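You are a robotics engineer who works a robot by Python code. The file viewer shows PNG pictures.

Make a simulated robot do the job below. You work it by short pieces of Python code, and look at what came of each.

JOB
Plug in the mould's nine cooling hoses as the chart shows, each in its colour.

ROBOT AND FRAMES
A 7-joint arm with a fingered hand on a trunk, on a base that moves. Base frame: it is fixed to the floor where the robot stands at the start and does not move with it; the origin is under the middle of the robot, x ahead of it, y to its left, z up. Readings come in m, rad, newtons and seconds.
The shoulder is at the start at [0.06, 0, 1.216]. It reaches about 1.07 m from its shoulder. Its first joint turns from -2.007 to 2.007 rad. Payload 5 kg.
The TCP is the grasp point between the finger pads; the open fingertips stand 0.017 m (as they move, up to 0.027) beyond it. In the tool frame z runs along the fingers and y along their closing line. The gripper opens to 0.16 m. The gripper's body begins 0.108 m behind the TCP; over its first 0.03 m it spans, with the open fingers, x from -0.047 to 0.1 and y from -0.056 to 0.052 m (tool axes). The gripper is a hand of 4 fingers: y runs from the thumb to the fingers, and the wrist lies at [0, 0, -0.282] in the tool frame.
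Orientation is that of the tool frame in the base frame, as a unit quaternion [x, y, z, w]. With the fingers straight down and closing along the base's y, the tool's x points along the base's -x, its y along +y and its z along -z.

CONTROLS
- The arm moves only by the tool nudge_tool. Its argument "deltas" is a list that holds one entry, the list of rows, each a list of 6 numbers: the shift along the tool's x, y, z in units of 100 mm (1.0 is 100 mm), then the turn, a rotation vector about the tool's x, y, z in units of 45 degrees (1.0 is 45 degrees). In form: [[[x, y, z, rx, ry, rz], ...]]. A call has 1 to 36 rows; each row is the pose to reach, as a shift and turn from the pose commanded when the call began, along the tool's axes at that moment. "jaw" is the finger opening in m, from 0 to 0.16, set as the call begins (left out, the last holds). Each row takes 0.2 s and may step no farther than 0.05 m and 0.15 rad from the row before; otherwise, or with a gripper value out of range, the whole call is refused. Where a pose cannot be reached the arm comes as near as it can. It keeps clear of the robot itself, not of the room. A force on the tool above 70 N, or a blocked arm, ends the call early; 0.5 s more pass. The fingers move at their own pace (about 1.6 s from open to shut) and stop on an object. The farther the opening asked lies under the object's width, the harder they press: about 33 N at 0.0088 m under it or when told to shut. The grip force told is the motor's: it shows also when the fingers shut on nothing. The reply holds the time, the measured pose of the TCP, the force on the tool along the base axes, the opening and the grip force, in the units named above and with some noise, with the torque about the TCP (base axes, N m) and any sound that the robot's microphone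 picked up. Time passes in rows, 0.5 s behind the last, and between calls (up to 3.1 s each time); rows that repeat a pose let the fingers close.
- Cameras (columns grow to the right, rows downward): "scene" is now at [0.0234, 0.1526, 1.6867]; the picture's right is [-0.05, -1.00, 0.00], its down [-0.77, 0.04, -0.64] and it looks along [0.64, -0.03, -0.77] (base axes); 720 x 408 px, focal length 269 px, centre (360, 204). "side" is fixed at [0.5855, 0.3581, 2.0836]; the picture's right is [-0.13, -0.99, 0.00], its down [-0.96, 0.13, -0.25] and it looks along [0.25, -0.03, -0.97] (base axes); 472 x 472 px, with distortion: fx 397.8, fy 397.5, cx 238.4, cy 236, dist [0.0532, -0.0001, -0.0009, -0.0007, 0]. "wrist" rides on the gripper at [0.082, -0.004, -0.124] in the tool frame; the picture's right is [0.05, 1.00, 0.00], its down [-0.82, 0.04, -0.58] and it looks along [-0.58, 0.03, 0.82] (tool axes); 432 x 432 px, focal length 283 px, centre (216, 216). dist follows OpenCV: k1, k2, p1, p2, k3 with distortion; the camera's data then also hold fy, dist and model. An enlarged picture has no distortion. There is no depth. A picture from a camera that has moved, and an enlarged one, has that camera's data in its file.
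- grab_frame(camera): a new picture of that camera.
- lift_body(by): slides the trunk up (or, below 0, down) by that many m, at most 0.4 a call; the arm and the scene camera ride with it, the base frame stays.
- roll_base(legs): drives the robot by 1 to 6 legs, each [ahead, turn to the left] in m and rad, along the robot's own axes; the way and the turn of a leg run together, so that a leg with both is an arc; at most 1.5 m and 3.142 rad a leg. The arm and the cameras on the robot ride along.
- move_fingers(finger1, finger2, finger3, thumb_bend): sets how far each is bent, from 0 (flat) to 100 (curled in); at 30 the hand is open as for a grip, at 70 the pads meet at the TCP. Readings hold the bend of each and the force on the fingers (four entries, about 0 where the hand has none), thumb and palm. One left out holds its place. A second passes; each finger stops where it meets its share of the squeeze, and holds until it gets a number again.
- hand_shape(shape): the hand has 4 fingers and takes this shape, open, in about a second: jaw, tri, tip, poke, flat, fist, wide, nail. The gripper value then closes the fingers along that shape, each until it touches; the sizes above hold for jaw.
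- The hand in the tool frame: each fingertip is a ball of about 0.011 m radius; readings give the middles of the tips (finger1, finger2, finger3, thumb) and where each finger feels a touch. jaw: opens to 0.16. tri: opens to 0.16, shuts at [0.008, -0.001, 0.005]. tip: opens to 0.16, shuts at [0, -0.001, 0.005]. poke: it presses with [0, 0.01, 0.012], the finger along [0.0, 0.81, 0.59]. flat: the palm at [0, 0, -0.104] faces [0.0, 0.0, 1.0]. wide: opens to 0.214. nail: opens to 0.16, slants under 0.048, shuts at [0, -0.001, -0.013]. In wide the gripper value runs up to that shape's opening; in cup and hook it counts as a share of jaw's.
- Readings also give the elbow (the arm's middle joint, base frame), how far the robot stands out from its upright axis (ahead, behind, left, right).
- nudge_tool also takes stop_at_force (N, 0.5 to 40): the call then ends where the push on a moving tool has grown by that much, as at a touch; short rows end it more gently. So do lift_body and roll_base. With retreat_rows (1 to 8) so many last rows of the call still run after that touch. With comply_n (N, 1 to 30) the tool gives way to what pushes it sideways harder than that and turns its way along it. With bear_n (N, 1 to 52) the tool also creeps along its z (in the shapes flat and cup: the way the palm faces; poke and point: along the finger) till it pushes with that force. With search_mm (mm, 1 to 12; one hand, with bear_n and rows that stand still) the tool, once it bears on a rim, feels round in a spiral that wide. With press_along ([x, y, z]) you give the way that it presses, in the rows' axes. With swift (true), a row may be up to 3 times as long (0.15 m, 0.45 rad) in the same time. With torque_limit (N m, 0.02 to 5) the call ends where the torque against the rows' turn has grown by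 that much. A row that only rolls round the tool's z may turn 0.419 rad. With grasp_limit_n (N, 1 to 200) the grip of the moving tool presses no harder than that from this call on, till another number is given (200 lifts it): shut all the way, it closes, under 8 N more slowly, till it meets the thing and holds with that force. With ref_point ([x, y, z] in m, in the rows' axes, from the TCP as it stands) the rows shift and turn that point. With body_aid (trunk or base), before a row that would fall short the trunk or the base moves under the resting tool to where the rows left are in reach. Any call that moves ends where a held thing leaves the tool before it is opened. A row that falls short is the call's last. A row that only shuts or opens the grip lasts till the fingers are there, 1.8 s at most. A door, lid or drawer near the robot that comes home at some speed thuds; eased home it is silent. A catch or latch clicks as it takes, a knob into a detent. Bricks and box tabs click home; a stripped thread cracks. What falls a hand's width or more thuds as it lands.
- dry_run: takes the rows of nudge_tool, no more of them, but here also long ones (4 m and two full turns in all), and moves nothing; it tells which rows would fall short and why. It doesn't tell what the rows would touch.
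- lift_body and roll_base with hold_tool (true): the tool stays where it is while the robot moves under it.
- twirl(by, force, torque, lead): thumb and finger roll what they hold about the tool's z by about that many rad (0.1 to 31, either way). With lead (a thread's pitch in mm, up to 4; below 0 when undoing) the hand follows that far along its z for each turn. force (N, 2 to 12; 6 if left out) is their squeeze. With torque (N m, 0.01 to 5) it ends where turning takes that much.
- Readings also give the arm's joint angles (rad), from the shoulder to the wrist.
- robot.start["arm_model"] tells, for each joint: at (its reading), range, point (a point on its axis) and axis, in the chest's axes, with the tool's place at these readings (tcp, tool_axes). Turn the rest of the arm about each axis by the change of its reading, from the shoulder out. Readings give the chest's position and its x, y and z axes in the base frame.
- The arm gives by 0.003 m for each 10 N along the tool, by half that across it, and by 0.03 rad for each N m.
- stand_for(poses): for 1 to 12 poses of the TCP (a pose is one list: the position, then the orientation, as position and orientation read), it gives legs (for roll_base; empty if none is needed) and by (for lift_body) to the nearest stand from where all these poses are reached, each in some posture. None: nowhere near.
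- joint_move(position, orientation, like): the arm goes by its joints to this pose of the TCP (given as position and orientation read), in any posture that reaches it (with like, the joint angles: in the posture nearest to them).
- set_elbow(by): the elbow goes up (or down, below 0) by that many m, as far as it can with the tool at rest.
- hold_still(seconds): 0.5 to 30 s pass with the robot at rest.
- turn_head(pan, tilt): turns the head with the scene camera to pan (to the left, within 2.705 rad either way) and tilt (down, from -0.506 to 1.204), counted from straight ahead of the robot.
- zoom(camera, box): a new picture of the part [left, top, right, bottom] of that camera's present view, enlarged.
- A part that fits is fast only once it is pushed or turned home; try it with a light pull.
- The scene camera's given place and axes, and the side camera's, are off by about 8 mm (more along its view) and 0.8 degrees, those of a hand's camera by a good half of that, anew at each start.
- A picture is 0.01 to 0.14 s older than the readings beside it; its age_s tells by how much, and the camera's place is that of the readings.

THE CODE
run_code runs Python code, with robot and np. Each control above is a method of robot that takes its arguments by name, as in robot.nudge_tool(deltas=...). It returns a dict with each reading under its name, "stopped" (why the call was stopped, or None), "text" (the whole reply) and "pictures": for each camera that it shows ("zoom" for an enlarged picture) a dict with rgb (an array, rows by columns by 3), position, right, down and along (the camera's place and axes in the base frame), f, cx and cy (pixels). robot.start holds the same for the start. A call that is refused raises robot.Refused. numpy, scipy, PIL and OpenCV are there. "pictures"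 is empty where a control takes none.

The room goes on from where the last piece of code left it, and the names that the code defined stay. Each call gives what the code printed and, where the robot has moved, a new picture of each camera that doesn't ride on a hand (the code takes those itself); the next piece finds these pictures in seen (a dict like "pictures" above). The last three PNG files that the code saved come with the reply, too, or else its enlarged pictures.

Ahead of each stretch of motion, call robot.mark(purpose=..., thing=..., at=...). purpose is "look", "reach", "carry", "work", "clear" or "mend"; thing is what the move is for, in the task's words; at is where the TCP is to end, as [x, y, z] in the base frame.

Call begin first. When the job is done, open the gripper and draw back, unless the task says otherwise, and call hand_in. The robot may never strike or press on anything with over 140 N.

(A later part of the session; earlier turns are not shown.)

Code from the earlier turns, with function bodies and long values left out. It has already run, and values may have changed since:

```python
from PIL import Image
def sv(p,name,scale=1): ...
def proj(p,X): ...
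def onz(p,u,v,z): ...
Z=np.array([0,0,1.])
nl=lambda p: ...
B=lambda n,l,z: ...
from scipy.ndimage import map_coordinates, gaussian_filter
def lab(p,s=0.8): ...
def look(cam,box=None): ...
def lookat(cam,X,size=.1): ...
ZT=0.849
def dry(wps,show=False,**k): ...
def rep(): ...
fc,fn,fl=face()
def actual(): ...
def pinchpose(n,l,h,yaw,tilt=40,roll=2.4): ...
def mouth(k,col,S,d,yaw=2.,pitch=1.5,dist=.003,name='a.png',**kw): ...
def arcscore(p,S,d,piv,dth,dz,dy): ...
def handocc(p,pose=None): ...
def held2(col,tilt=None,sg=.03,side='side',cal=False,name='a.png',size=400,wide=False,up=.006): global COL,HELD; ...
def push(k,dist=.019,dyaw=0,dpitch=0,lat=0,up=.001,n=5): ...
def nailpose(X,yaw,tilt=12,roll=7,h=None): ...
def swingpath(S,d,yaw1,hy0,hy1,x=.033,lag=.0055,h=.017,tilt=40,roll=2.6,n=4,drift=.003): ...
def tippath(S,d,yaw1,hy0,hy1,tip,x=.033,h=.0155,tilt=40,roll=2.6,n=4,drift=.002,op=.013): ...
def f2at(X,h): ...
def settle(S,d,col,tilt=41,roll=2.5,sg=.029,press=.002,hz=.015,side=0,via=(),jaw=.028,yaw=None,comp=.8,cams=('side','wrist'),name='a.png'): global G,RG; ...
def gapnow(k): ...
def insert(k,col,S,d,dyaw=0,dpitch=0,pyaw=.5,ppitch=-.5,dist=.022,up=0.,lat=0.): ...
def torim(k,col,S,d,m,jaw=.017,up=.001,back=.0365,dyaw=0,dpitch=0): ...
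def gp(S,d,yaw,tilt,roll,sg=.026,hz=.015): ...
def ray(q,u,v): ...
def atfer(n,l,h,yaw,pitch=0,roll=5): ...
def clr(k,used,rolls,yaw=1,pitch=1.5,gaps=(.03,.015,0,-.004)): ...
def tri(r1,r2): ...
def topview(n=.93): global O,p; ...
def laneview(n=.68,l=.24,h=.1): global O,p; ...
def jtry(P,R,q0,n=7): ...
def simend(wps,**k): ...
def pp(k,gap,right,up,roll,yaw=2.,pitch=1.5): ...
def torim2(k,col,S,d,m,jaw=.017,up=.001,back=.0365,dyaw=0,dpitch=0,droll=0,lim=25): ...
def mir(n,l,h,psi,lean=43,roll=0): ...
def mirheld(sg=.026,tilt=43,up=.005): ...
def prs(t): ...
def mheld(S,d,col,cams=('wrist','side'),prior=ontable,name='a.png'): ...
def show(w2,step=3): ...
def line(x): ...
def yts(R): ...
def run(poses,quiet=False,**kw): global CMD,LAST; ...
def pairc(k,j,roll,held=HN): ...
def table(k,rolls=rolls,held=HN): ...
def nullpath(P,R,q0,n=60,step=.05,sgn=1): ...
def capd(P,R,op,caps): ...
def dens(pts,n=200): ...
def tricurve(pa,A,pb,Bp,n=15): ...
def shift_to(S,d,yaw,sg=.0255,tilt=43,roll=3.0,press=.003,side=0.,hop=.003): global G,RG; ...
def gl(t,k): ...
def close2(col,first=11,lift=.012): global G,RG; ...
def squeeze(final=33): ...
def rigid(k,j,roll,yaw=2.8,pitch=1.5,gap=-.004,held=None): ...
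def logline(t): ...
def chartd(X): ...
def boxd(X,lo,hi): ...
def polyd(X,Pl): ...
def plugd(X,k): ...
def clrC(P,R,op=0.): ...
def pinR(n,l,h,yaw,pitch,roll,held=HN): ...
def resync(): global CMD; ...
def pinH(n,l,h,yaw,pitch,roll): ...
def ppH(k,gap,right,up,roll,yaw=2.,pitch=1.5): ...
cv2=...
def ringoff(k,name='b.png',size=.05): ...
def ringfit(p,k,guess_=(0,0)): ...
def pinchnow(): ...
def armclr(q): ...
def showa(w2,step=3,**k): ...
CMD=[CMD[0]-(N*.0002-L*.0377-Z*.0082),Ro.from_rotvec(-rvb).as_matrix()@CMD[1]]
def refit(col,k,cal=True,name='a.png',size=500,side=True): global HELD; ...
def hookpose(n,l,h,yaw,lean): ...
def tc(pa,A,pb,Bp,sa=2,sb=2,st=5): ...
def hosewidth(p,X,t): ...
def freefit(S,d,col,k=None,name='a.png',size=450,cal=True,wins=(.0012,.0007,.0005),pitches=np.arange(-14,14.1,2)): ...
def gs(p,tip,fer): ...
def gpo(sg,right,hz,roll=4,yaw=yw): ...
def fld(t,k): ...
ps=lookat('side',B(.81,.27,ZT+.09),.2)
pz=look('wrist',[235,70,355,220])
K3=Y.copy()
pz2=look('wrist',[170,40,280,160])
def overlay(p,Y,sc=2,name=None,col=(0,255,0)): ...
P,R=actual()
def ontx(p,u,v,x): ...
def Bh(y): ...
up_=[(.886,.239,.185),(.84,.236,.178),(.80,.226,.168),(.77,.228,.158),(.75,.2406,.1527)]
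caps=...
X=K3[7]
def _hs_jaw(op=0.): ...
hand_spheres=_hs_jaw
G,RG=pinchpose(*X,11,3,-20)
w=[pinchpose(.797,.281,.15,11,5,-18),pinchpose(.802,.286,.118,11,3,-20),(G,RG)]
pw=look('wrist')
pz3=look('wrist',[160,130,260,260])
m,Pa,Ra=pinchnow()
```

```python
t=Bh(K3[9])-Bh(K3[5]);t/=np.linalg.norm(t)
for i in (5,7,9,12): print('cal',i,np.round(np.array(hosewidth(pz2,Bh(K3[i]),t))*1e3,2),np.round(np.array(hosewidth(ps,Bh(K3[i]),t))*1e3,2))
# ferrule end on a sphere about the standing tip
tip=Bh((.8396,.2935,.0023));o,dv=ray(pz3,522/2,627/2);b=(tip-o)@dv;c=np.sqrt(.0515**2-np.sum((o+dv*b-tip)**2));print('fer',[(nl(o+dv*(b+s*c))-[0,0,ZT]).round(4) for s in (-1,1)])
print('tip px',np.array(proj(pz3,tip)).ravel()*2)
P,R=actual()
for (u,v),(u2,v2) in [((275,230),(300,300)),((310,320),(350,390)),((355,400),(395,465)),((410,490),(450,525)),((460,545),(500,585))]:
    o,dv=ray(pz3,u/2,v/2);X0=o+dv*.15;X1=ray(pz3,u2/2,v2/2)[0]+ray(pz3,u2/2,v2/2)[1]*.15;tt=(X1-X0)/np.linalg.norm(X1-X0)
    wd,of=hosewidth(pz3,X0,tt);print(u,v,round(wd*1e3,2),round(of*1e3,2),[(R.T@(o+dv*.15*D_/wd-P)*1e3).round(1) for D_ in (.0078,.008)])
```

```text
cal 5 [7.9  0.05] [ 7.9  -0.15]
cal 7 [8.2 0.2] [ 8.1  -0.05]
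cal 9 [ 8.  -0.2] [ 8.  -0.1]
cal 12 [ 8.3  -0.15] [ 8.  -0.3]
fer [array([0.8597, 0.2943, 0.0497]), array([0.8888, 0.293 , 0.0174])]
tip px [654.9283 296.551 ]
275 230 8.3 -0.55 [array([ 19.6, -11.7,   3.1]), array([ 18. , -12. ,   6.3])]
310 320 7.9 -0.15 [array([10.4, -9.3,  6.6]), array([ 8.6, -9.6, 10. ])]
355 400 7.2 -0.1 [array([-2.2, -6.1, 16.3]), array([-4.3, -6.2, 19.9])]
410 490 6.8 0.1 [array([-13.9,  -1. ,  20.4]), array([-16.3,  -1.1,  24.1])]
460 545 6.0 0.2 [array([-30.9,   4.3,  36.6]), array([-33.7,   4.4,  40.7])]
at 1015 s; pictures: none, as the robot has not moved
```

```python
P0,R0=CMD[0].copy(),CMD[1].copy()
r=run([(P0+R0@np.array([.0025,-.001,.005]),R0),(P0+R0@np.array([.0045,-.002,.009]),R0)]); rep()
pz4=look('wrist',[160,130,260,260]); sv(pz4,'a.png',2)
def hosetrack(p,rows,u0,D_=.00805,sc=2):
    """follow a dark/coloured hose down the picture; range from width; tool coords"""
    P,R=actual();J=lab(p);out=[];u=u0/sc;cs=[]
    from scipy.ndimage import gaussian_filter as gf
    ref=J[int(rows[0]/sc),int(u)]
    for v in np.arange(rows[0],rows[-1],8)/sc:
        row=np.linalg.norm((gf(J[int(v)-1:int(v)+2].mean(0),(1,0))-ref)*[.15,1,1],axis=1)<7
        a=b=int(u)
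        if not row[a]: break
        while a>0 and row[a]: a-=1
        while b<len(row)-1 and row[b]: b+=1
        u=(a+b)/2;cs.append((u,v))
    cs=np.array(cs);return cs
P,R=actual()
def hosepts(p,pts,D_=.00805):
    P,R=actual();out=[]
    for i in range(len(pts)):
        a=pts[max(i-1,0)];b=pts[min(i+1,len(pts)-1)];o,dv=ray(p,pts[i][0]/2,pts[i][1]/2);X0=o+dv*.15
        tt=ray(p,b[0]/2,b[1]/2)[1]-ray(p,a[0]/2,a[1]/2)[1];tt/=np.linalg.norm(tt)
        wd,of=hosewidth(p,X0,tt);out.append(R.T@(o+dv*.15*D_/wd-P));print(pts[i],round(wd*1e3,2),round(of*1e3,2),(out[-1]*1e3).round(1))
    return np.array(out)
```

```text
t 1016.1 nl [0.7995 0.2794 0.9423] err [-0.6026 -1.0197 -0.3429] F [0.1 0.6 1.7] T [ 0.12 -0.01 -0.05] gap 0.022 grip 0.1 q [-0.85  1.19 -0.62  1.58 -2.43 -0.66  1.61]  
 pinch z 0.9374 ff [0.0, 0.0, 0.0, 0.1, 0.0, 0.0] touch None tips [[29.9, 22.9, 6.2], [0.4, 22.4, 6.7], [-29.7, 23.0, 6.1], [-0.2, -24.0, 4.9]]
at 1017 s; pictures: scene, side, a.png
```

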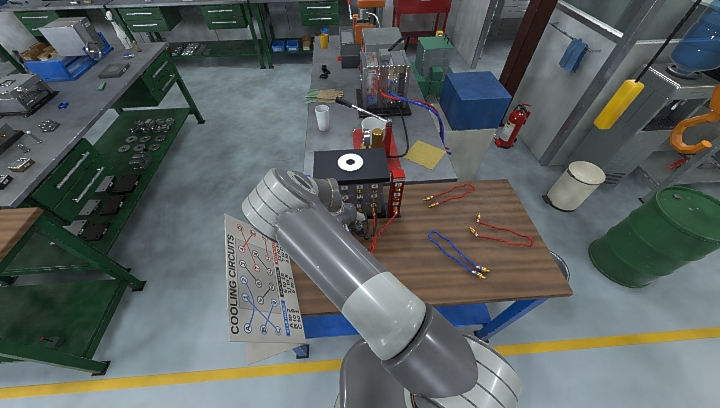

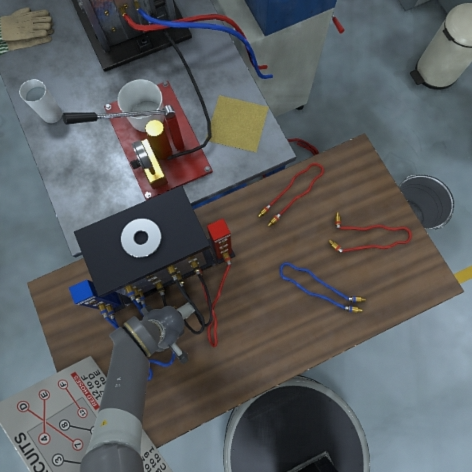

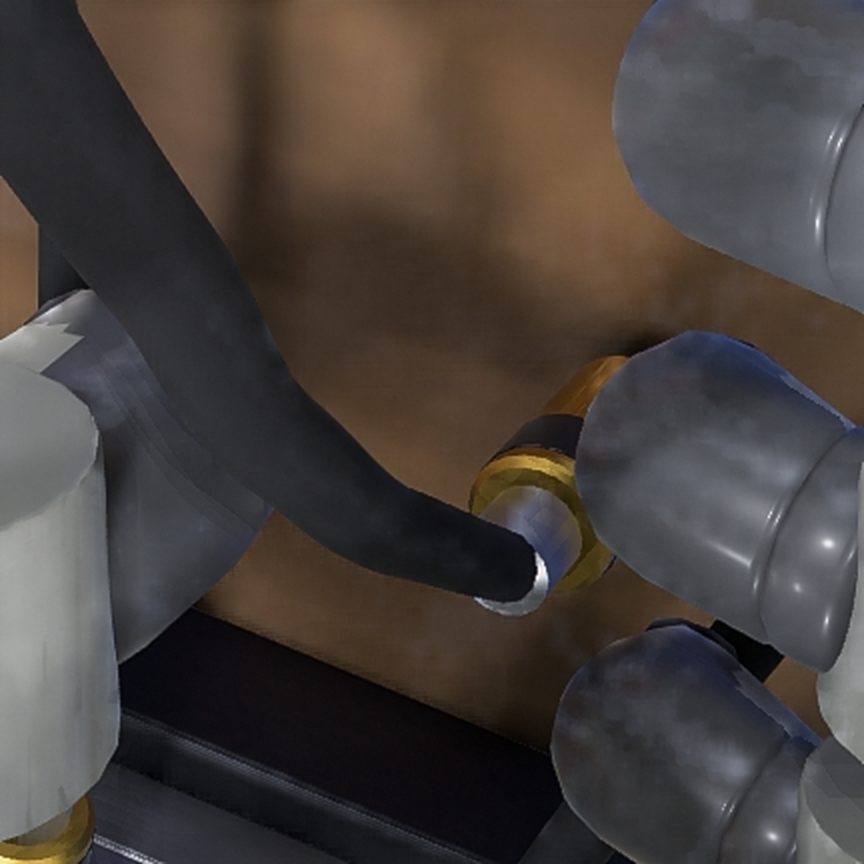

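```python
H_=hosepts(pz4,[(75,150),(135,240),(195,335),(245,420),(310,482),(385,528),(450,552)])
o,dv=ray(pz4,515/2,577/2);b=(tip-o)@dv;c=np.sqrt(.0515**2-np.sum((o+dv*b-tip)**2));Fe=o+dv*(b-c);P,R=actual();print('fer',(nl(Fe)-[0,0,ZT]).round(4),(R.T@(Fe-P)*1e3).round(1))
pw=look('wrist'); sv(pw,'c.png',2)
```

```text
(75, 150) 11.2 0.1 [ 36.9 -19.4 -26.1]
(135, 240) 10.6 -0.2 [ 29.7 -17.  -22.2]
(195, 335) 9.9 -0.55 [ 20.9 -14.4 -17.2]
(245, 420) 11.6 0.7 [ 25.4  -9.3 -34.7]
(310, 482) 8.4 -0.8 [ 1.  -7.9 -2.9]
(385, 528) 7.3 -0.15 [-14.   -2.4  13.4]
(450, 552) 6.4 -0.3 [-28.8   3.8  31.4]
fer [0.8405 0.2883 0.0535] [-37.9  11.1  40.4]
at 1018 s; pictures: c.png
```

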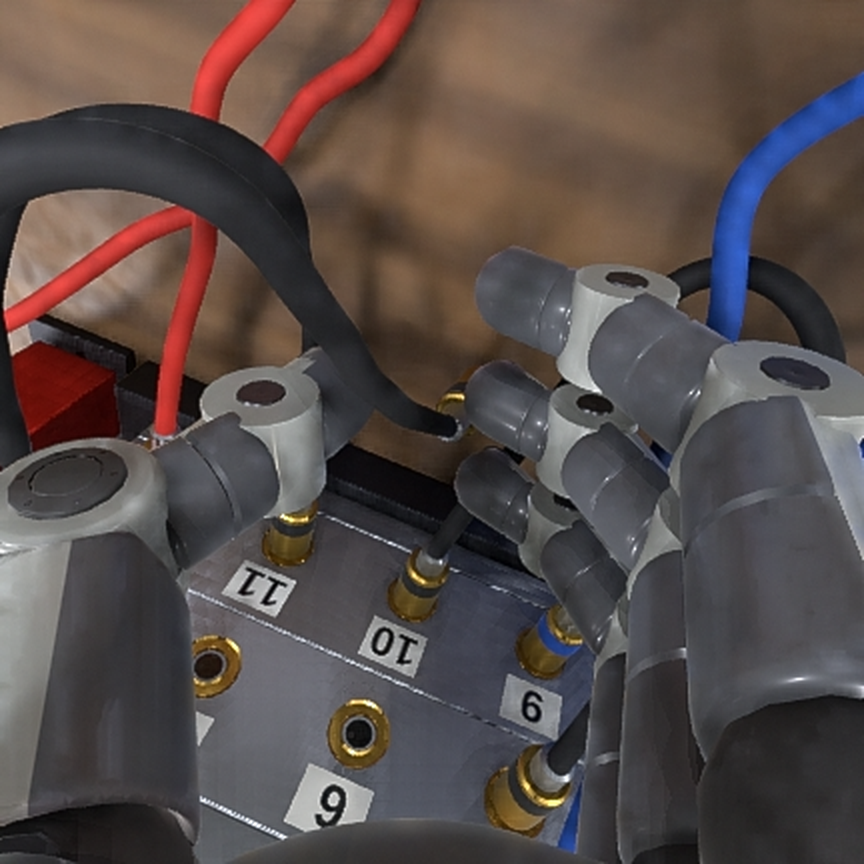

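```python
P0,R0=CMD[0].copy(),CMD[1].copy()
r=run([(P0+R0@np.array([-.0037,-.002,-.0038]),R0)]); rep()
pz4=look('wrist',[160,130,260,260]); sv(pz4,'a.png',2)
def autopts(p,u0,v0,v1,step=60):
    J=lab(p);pts=[];u=u0/2
    g=gaussian_filter(J,(1.5,1.5,0));ref=g[int(v0/2),int(u)]
    for v in np.arange(v0,v1,4)/2:
        ok=np.linalg.norm((g[int(v)]-ref)*[.35,1,1],axis=1)<6;a=b=int(round(u))
        if not ok[a]: break
        while a>0 and ok[a]: a-=1
        while b<len(ok)-1 and ok[b]: b+=1
        u=(a+b)/2;pts.append((u*2,v*2))
    return np.array(pts)
```

```text
t 1018.6 nl [0.8048 0.28   0.9447] err [ 1.1545 -0.3646 -2.3346] F [-2.3 -0.9 -0.8] T [ 0.02 -0.06  0.03] gap 0.0247 grip 0.1 q [-0.84  1.18 -0.63  1.57 -2.44 -0.67  1.62]  
 pinch z 0.9416 ff [0.0, 0.0, 0.0, 0.0, 0.0, 0.1] touch None tips [[29.9, 22.9, 6.2], [0.4, 22.4, 6.7], [-29.7, 23.0, 6.1], [0.2, -25.2, 3.2]]
at 1019 s; pictures: scene, side, a.png
```

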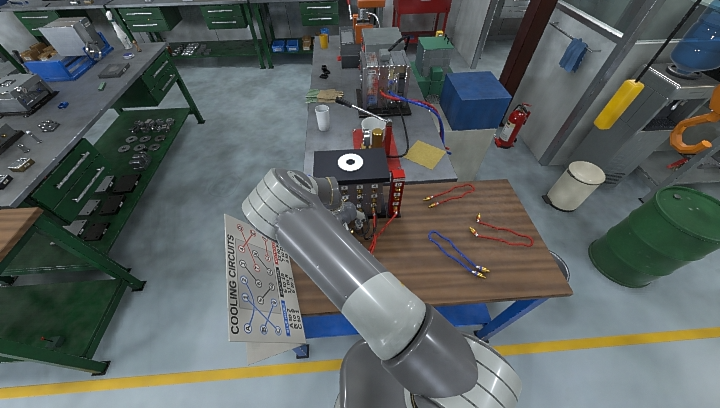

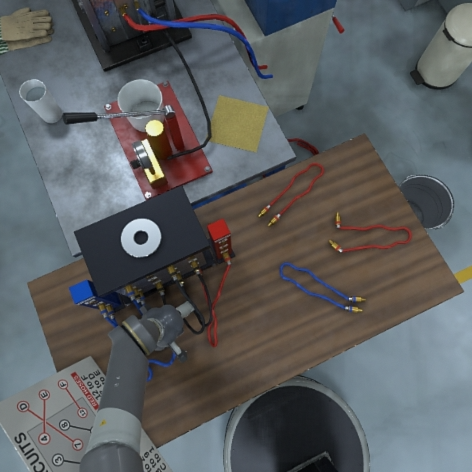

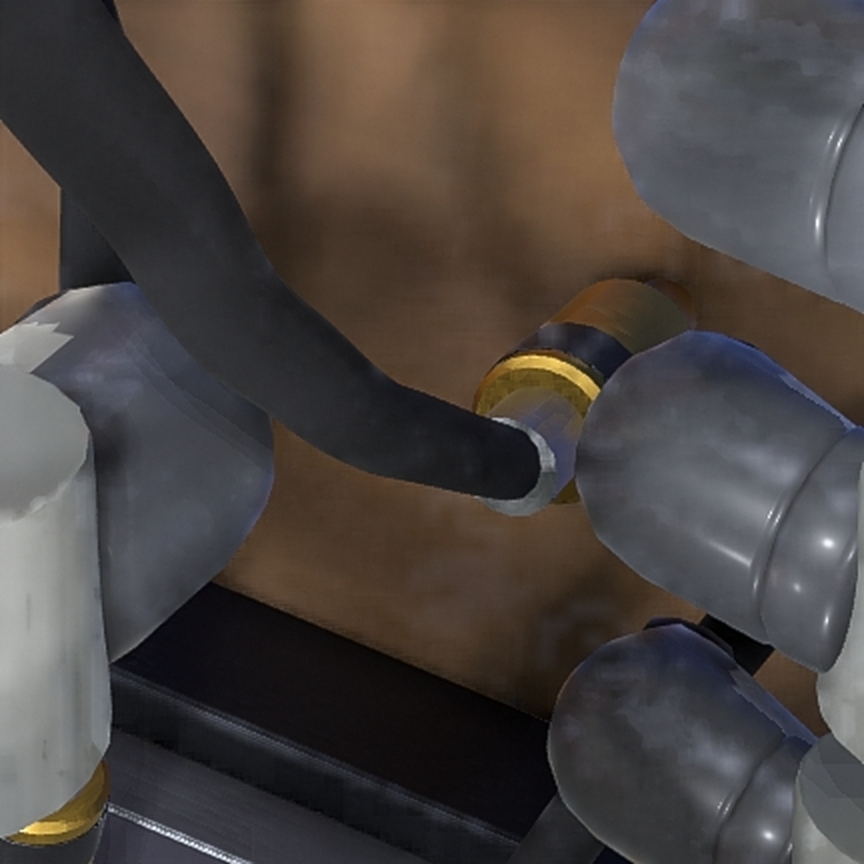

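```python
H_=hosepts(pz4,[(85,100),(150,185),(200,270),(262,348),(320,395),(375,425),(440,445)])
o,dv=ray(pz4,515/2,465/2);b=(tip-o)@dv;c=np.sqrt(.0515**2-np.sum((o+dv*b-tip)**2));Fe=o+dv*(b-c);P,R=actual();print('fer',(nl(Fe)-[0,0,ZT]).round(4),(R.T@(Fe-P)*1e3).round(1))
print('pinch px',np.array(proj(pz4,pinchnow()[0])).ravel()*2)
```

```text
(85, 100) 11.1 0.25 [ 40.1 -19.4 -24.7]
(150, 185) 13.0 1.3 [ 42.3 -13.6 -40.2]
(200, 270) 9.7 -0.15 [ 24.5 -14.9 -13.6]
(262, 348) 9.2 -0.4 [ 16.8 -11.3  -9.6]
(320, 395) 8.3 -0.55 [ 6.8 -8.   1.5]
(375, 425) 7.6 -0.1 [-2. -4. 12.]
(440, 445) 6.7 -0.05 [-14.4   1.8  29.5]
fer [0.8327 0.2828 0.0522] [-25.9  10.   45. ]
pinch px [439.3625 448.1879]
at 1019 s; pictures: none, as the robot has not moved
```

```python
P0,R0=CMD[0].copy(),CMD[1].copy();P1=P0+R0@np.array([.0017,-.0005,.0014])
r=run([(P1,R0)]*4,jaw=0.0,grasp_limit_n=15); rep(); print(r['bend'])
pz4=look('wrist',[160,130,260,260]); sv(pz4,'a.png',2)
pw=look('wrist'); sv(pw,'c.png',2)
```

```text
t 1020.0 nl [0.8021 0.2796 0.9443] err [-0.1746  0.4706 -1.4556] F [0.1 0.5 0.6] T [0.01 0.02 0.06] gap 0.0 grip 5.0 q [-0.84  1.18 -0.63  1.57 -2.43 -0.67  1.61]  
 pinch z 0.9407 ff [0.0, 0.0, 0.0, 0.0, 0.0, 0.1] touch None tips [[29.9, 3.9, 5.6], [-0.4, 12.6, 7.8], [-29.4, 6.4, 6.3], [-0.5, -13.8, 5.9]]
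[72.0, 68.0, 71.0, 70.0]
at 1020 s; pictures: scene, side, a.png, c.png
```

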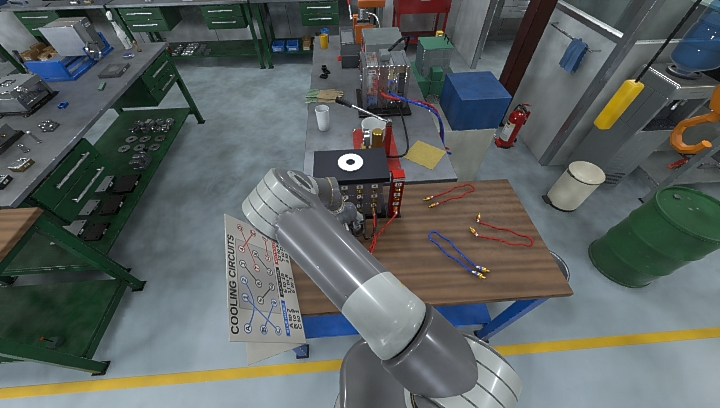

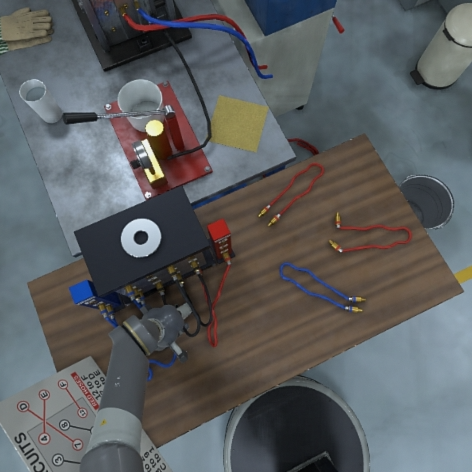

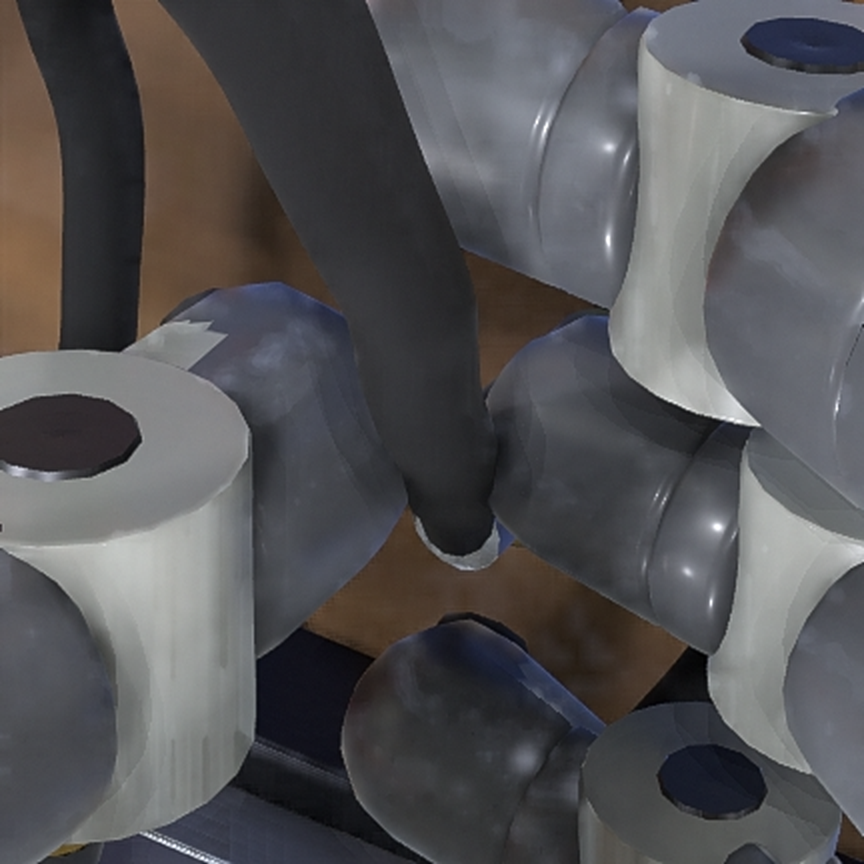

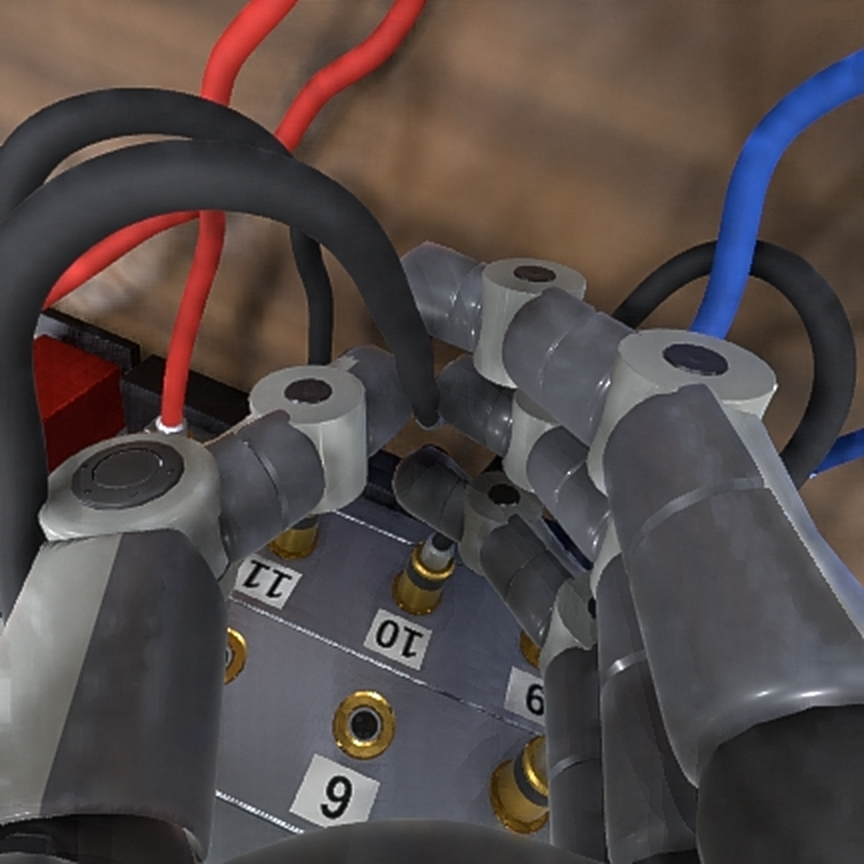

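```python
w=[pinchpose(.80,.292,.16,9,10,-12),pinchpose(.797,.303,.25,4,28,-3),pinchpose(.815,.315,.335,2,48,0),pinchpose(.865,.32,.34,2,52,0)]
robot.mark(purpose='carry',thing='black hose 6-3, second plug onto the mould top for a regrip',at=pinchpose(.858,.32,.28,2,50,0)[0].tolist())
poses=dry(w,vmax=.024,wmax=.1,rad=.035,show=True)
r=run(poses[:7]); rep()
pw=look('wrist'); sv(pw,'c.png',2); print(len(poses))
```

```text
14 rows
[[-0.84  1.15 -0.62  1.59 -2.43 -0.67  1.6   0.  ]
 [-0.8   0.91 -0.56  1.8  -2.39 -0.47  1.41  0.  ]
 [-0.66  0.64 -0.36  2.04 -2.35 -0.1   1.14  0.  ]
 [-0.37  0.48  0.01  2.2  -2.59  0.34  1.1   0.  ]
 [-0.32  0.5   0.07  2.17 -2.75  0.53  1.15  0.  ]]
t 1022.7 nl [0.7967 0.3013 1.0894] err [ 0.6264 -1.2984 -2.3834] F [ 0.3 -1.3 -1.2] T [ 0.01 -0.    0.04] gap 0.0 grip 14.8 q [-0.63  0.63 -0.33  2.05 -2.35 -0.08  1.1 ]  
 pinch z 1.0875 ff [0.0, 0.0, 0.0, 0.0, 0.0, 0.1] touch None tips [[30.1, -3.9, 3.1], [-0.6, 16.5, 8.1], [-30.0, -0.4, 3.3], [0.9, -12.6, 4.2]]
14
at 1023 s; pictures: scene, side, c.png
```

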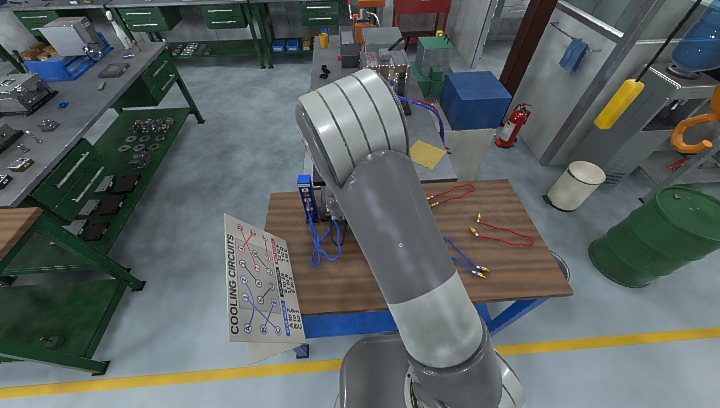

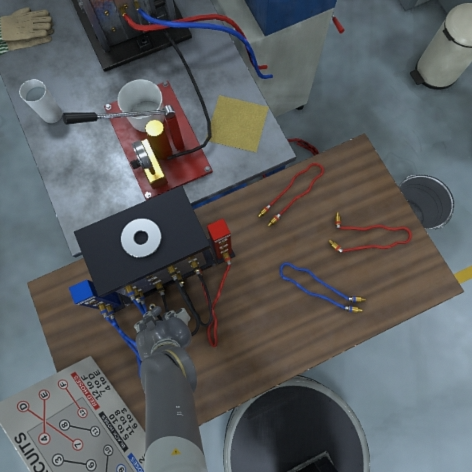

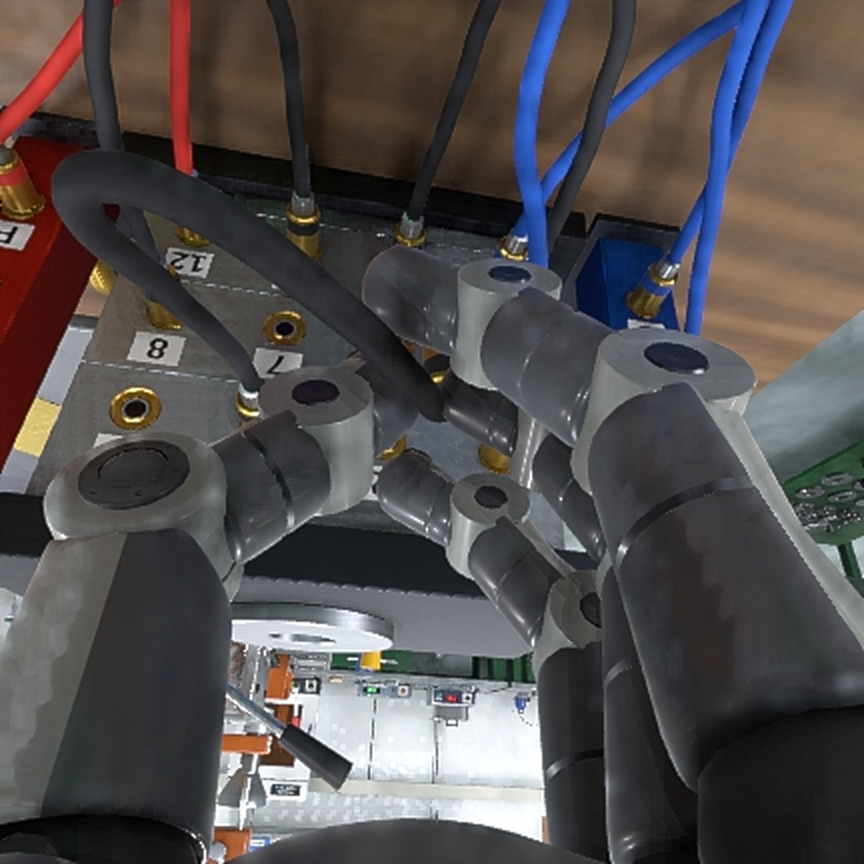

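```python
m,Pa,Ra=pinchnow()
ps=lookat('side',m+fn*.03-Z*.03,.15); sv(ps,'a.png',1.5)
pz=look('wrist',[170,140,270,260]); sv(pz,'b.png',2)
```

```text
at 1026 s; pictures: a.png, b.png
```

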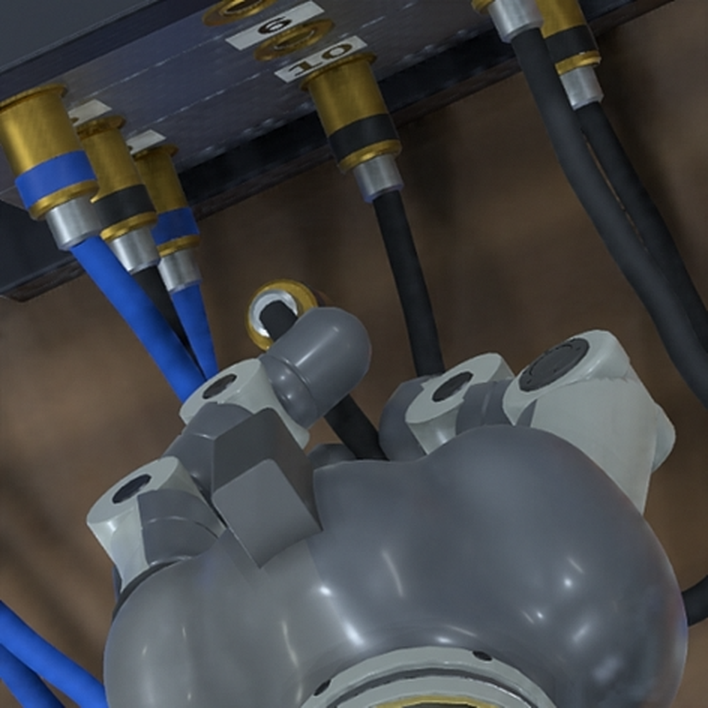

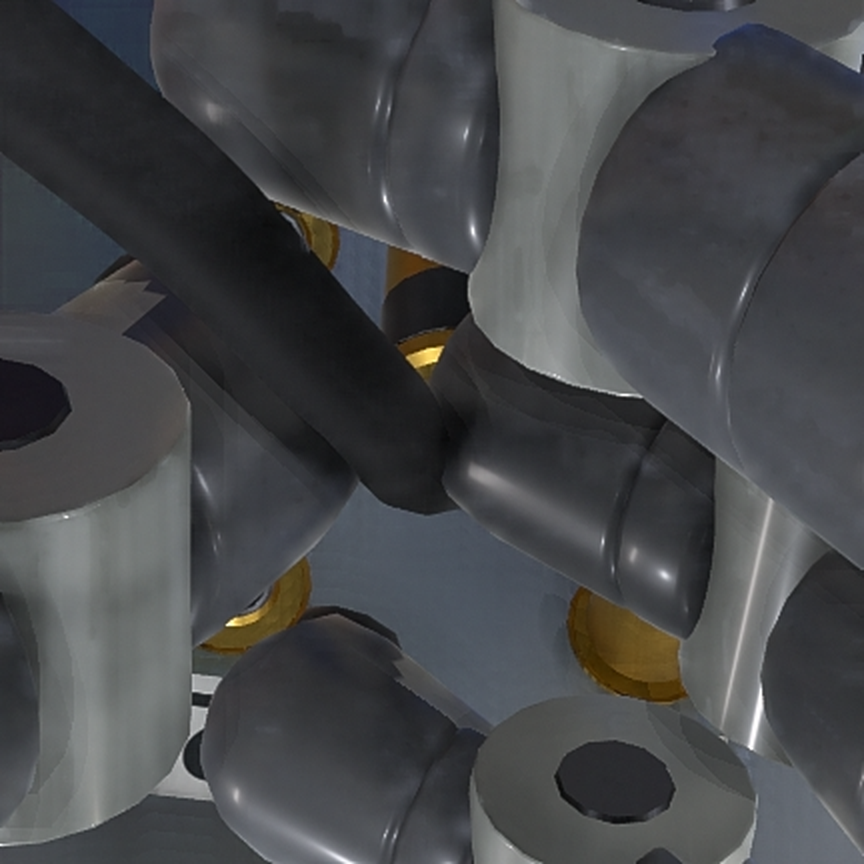

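```python
X,e=tri(ray(ps,283/1.5,314/1.5),ray(pz,470/2,400/2)); print('rim',nl(X)-[0,0,ZT],e,'pinch',nl(m)-[0,0,ZT])
p=lookat('side',B(.97,.29,ZT+.261),.2); sv(p,'a.png',1.5); ptop=p
w=[pinchpose(.812,.305,.335,2,46,0),pinchpose(.85,.308,.358,2,52,0),pinchpose(.897,.308,.352,2,54,0)]
r=run(dry(w,vmax=.022,wmax=.1,rad=.035,show=True)); rep()
m,Pa,Ra=pinchnow()
ps=lookat('side',m+fn*.04-Z*.05,.15); sv(ps,'b.png',1.5)
pw=look('wrist'); sv(pw,'c.png',2)
```

```text
rim [0.8443 0.3181 0.2044] 0.001997793664849574 pinch [0.7981 0.3054 0.2359]
10 rows
[[-0.64  0.6  -0.32  2.07 -2.35 -0.04  1.1   0.  ]
 [-0.38  0.45 -0.01  2.21 -2.58  0.31  1.1   0.  ]
 [-0.32  0.44  0.06  2.2  -2.75  0.5   1.16  0.  ]
 [-0.29  0.53  0.06  2.08 -2.81  0.52  1.17  0.  ]]
t 1029.0 nl [0.8899 0.3092 1.2026] err [-2.9779  0.6688 -1.3679] F [ 0.  -0.6 -0.5] T [-0.04 -0.01 -0.01] gap 0.0 grip 15.0 q [-0.24  0.54  0.11  2.09 -2.84  0.55  1.15]  
 pinch z 1.2008 ff [0.1, 0.1, 0.0, 0.0, 0.0, 0.0] touch None tips [[30.1, -3.9, 3.1], [-0.6, 16.5, 8.1], [-30.0, -0.4, 3.3], [-0.5, -11.1, 4.8]]
at 1030 s; pictures: scene, side, a.png, b.png, c.png
```

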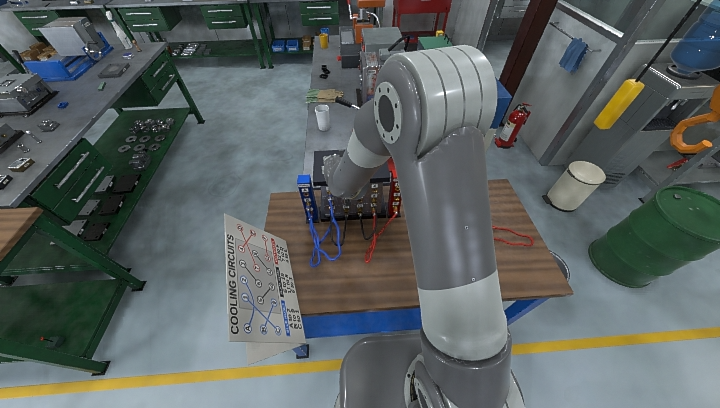

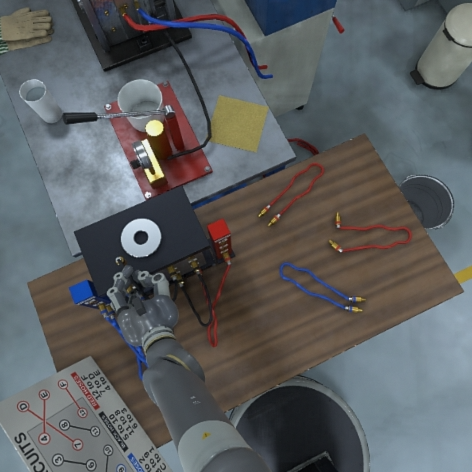

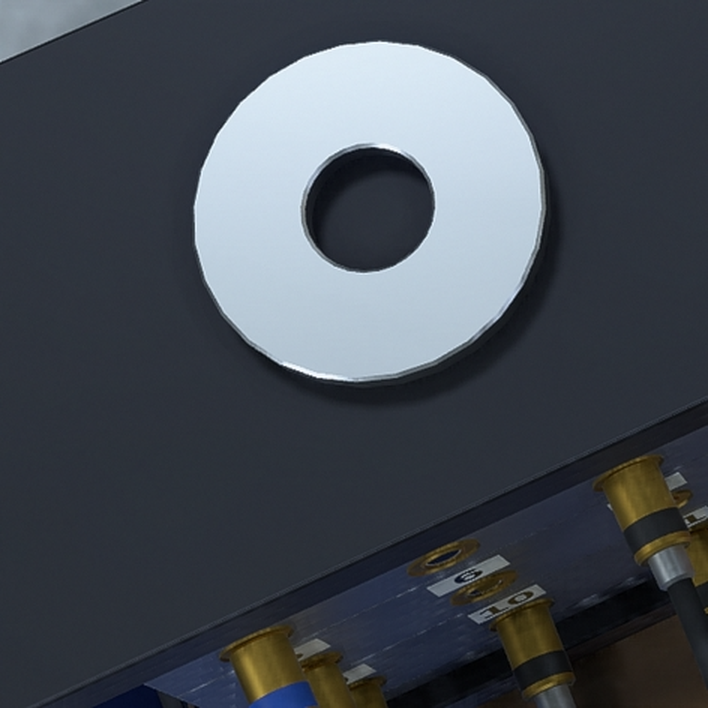

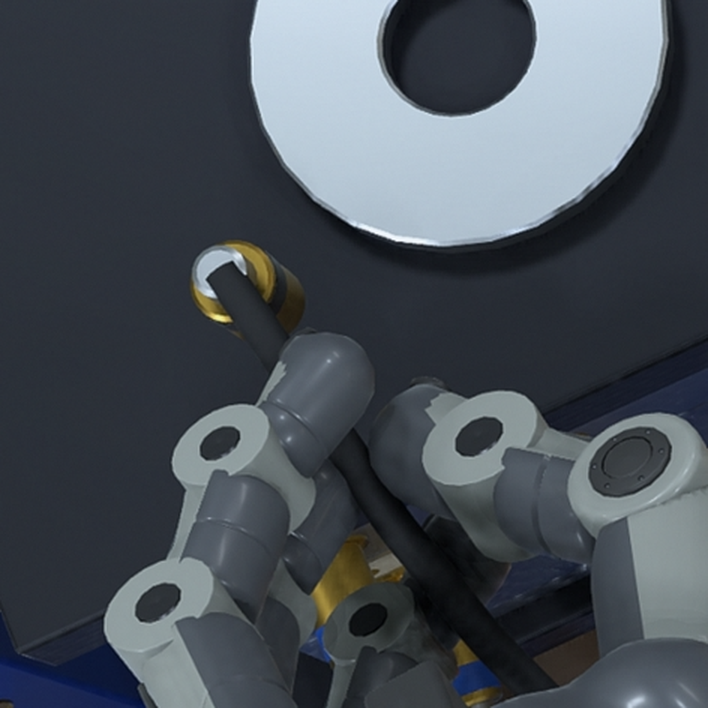

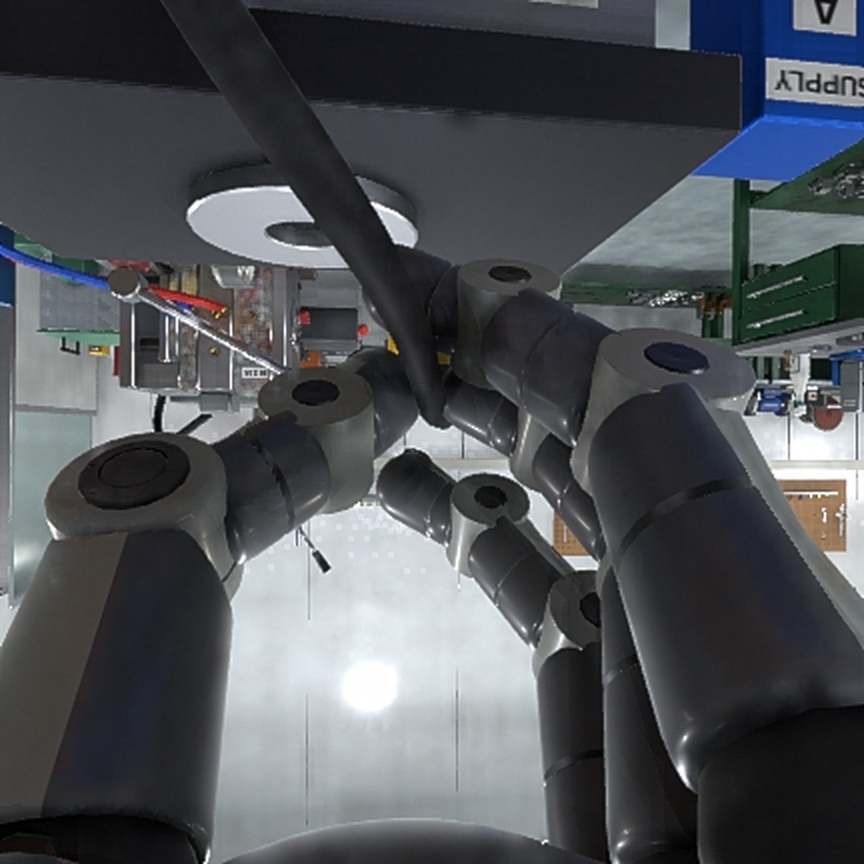

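```python
c=onz(ptop,369/1.5,211/1.5,ZT+.271);e1=onz(ptop,194/1.5,215/1.5,ZT+.271);print('ring',nl(c),np.linalg.norm(e1-c))
print('edge',nl(onz(ptop,10/1.5,703/1.5,ZT+.261)),nl(onz(ptop,700/1.5,400/1.5,ZT+.261)))
o,dv=ray(ps,232/1.5,283/1.5);t=.0178*ps['f']/(83/1.5)/(dv@ps['along']);print('by size',nl(o+dv*t)-[0,0,ZT])
m,Pa,Ra=pinchnow();o,dv=ray(ps,219/1.5,270/1.5)
for h in (.32,.33,.34,.35):
    X=onz(ps,219/1.5,270/1.5,ZT+h);print(h,nl(X)-[0,0,ZT],np.linalg.norm(X-m))
pz=look('wrist',[170,100,270,220]); sv(pz,'b.png',2); print(nl(m)-[0,0,ZT])
```

```text
ring [1.003  0.2687 1.12  ] 0.049320346013832145
edge [0.9193 0.4115 1.11  ] [0.9152 0.2066 1.11  ]
by size [0.9472 0.323  0.351 ]
0.32 [0.9608 0.3304 0.32  ] 0.07376023923631697
0.33 [0.9577 0.3285 0.33  ] 0.06677968426466685
0.34 [0.9545 0.3266 0.34  ] 0.060874657633193094
0.35 [0.9514 0.3247 0.35  ] 0.05638409373758133
[0.896  0.3142 0.3512]
at 1031 s; pictures: b.png
```

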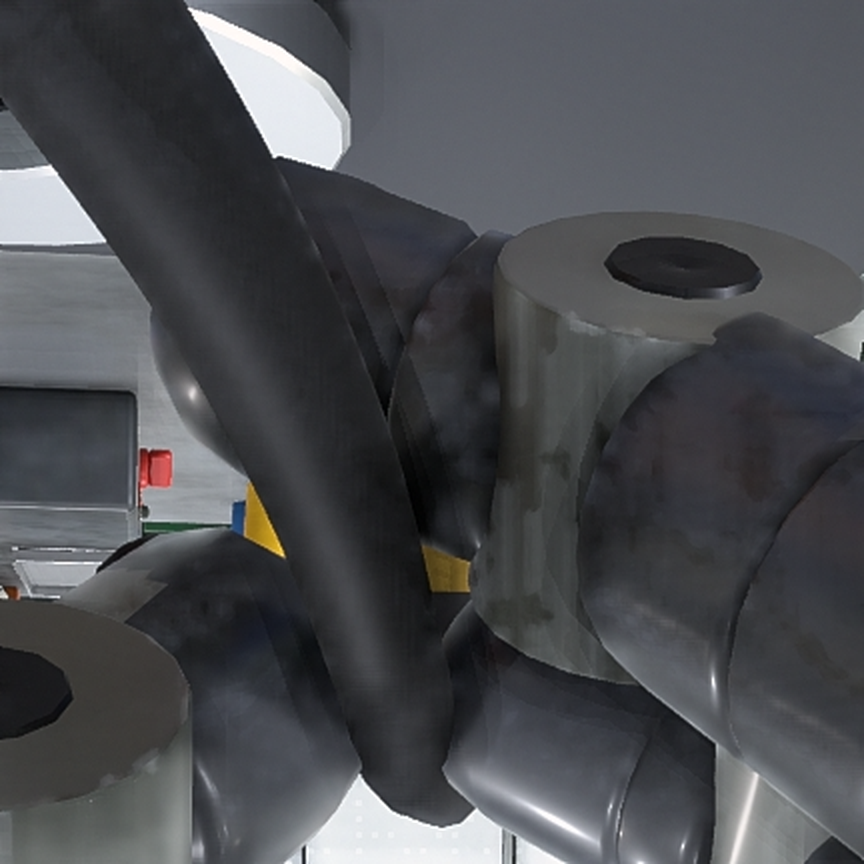

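```python
w=[pinchpose(.914,.311,.328,2,54,0),pinchpose(.912,.311,.309,2,54,0),pinchpose(.890,.311,.299,2,53,0),pinchpose(.870,.311,.280,2,52,0),pinchpose(.863,.311,.266,2,51,0)]
r=run(dry(w,vmax=.012,wmax=.1,rad=.008)); rep()
m,Pa,Ra=pinchnow()
ps=lookat('side',B(.92,.32,ZT+.27),.15); sv(ps,'b.png',1.5)
pw=look('wrist'); sv(pw,'c.png',2)
```

```text
t 1033.9 nl [0.8573 0.3111 1.1182] err [-1.757  -0.4657  0.0224] F [ 0.1 -0.8 -0.9] T [ 0.01 -0.01  0.  ] gap 0.0 grip 14.6 q [-0.    0.73  0.39  2.13 -2.86  0.78  0.92]  
 pinch z 1.1149 ff [0.0, 0.0, 0.0, 0.0, 0.1, 0.0] touch None tips [[30.1, -3.9, 3.1], [-0.6, 16.5, 8.1], [-30.0, -0.4, 3.3], [-0.5, -11.1, 4.8]]
at 1034 s; pictures: scene, side, b.png, c.png
```

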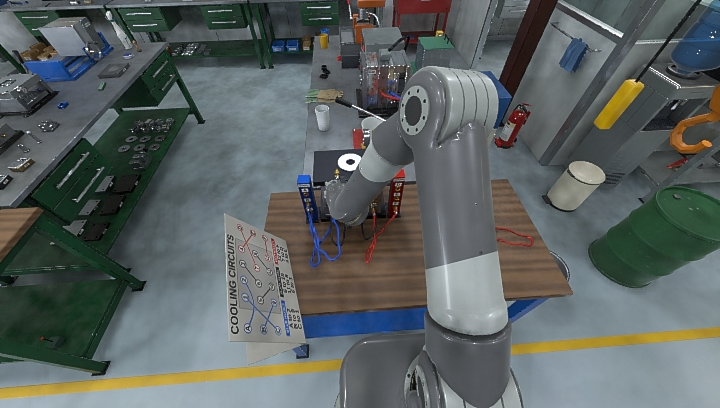

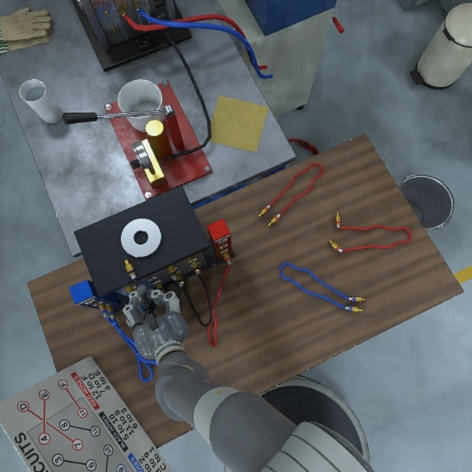

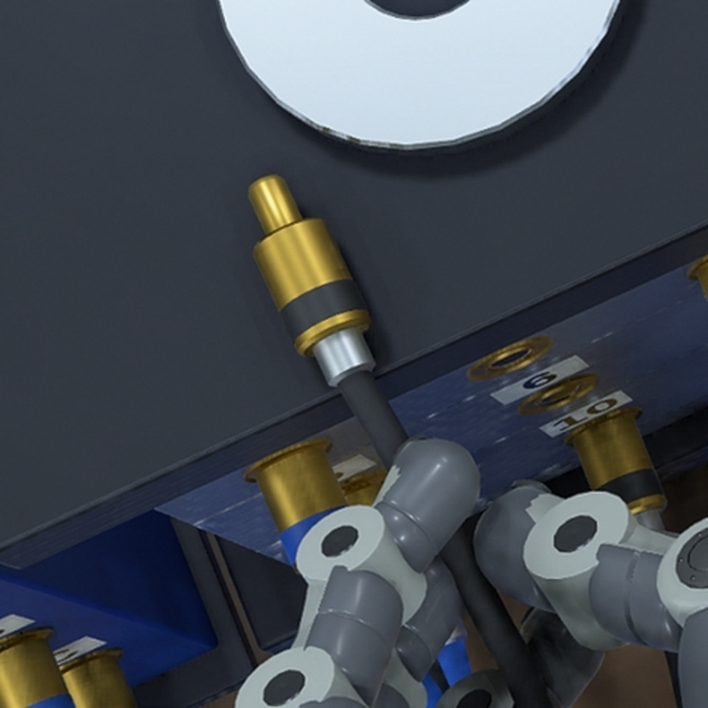

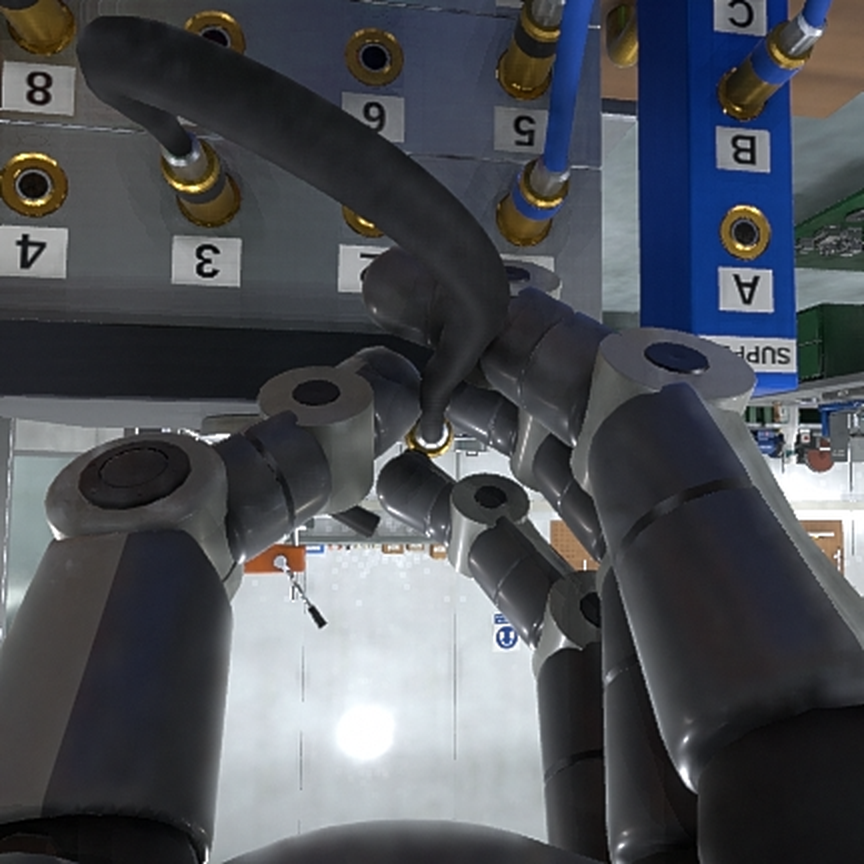

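```python
w=[pinchpose(.862,.306,.275,3,49,1),pinchpose(.875,.305,.325,5,45,3)]
robot.mark(purpose='clear',thing='black hose 6-3',at=w[-1][0].tolist())
poses=dry(w,vmax=.02,wmax=.1,rad=.01)
r=run([tuple(CMD)]*4+poses,jaw=.036); rep()
ps=lookat('side',B(.92,.32,ZT+.27),.15); sv(ps,'b.png',1.5)
pw=look('wrist'); sv(pw,'c.png',2)
```

```text
t 1036.8 nl [0.8703 0.3066 1.1775] err [-1.0692  1.3482 -0.1027] F [-0.7 -0.3  0.3] T [ 0.02  0.02 -0.04] gap 0.0364 grip 0.1 q [ 0.09  0.57  0.43  2.07 -2.63  0.39  0.88]  
 pinch z 1.1742 ff [0.0, 0.0, 0.0, 0.0, 0.0, 0.1] touch None tips [[30.1, 28.1, 5.7], [0.3, 27.7, 6.2], [-30.3, 28.9, 6.0], [0.5, -30.2, 3.4]]
at 1037 s; pictures: scene, side, b.png, c.png
```

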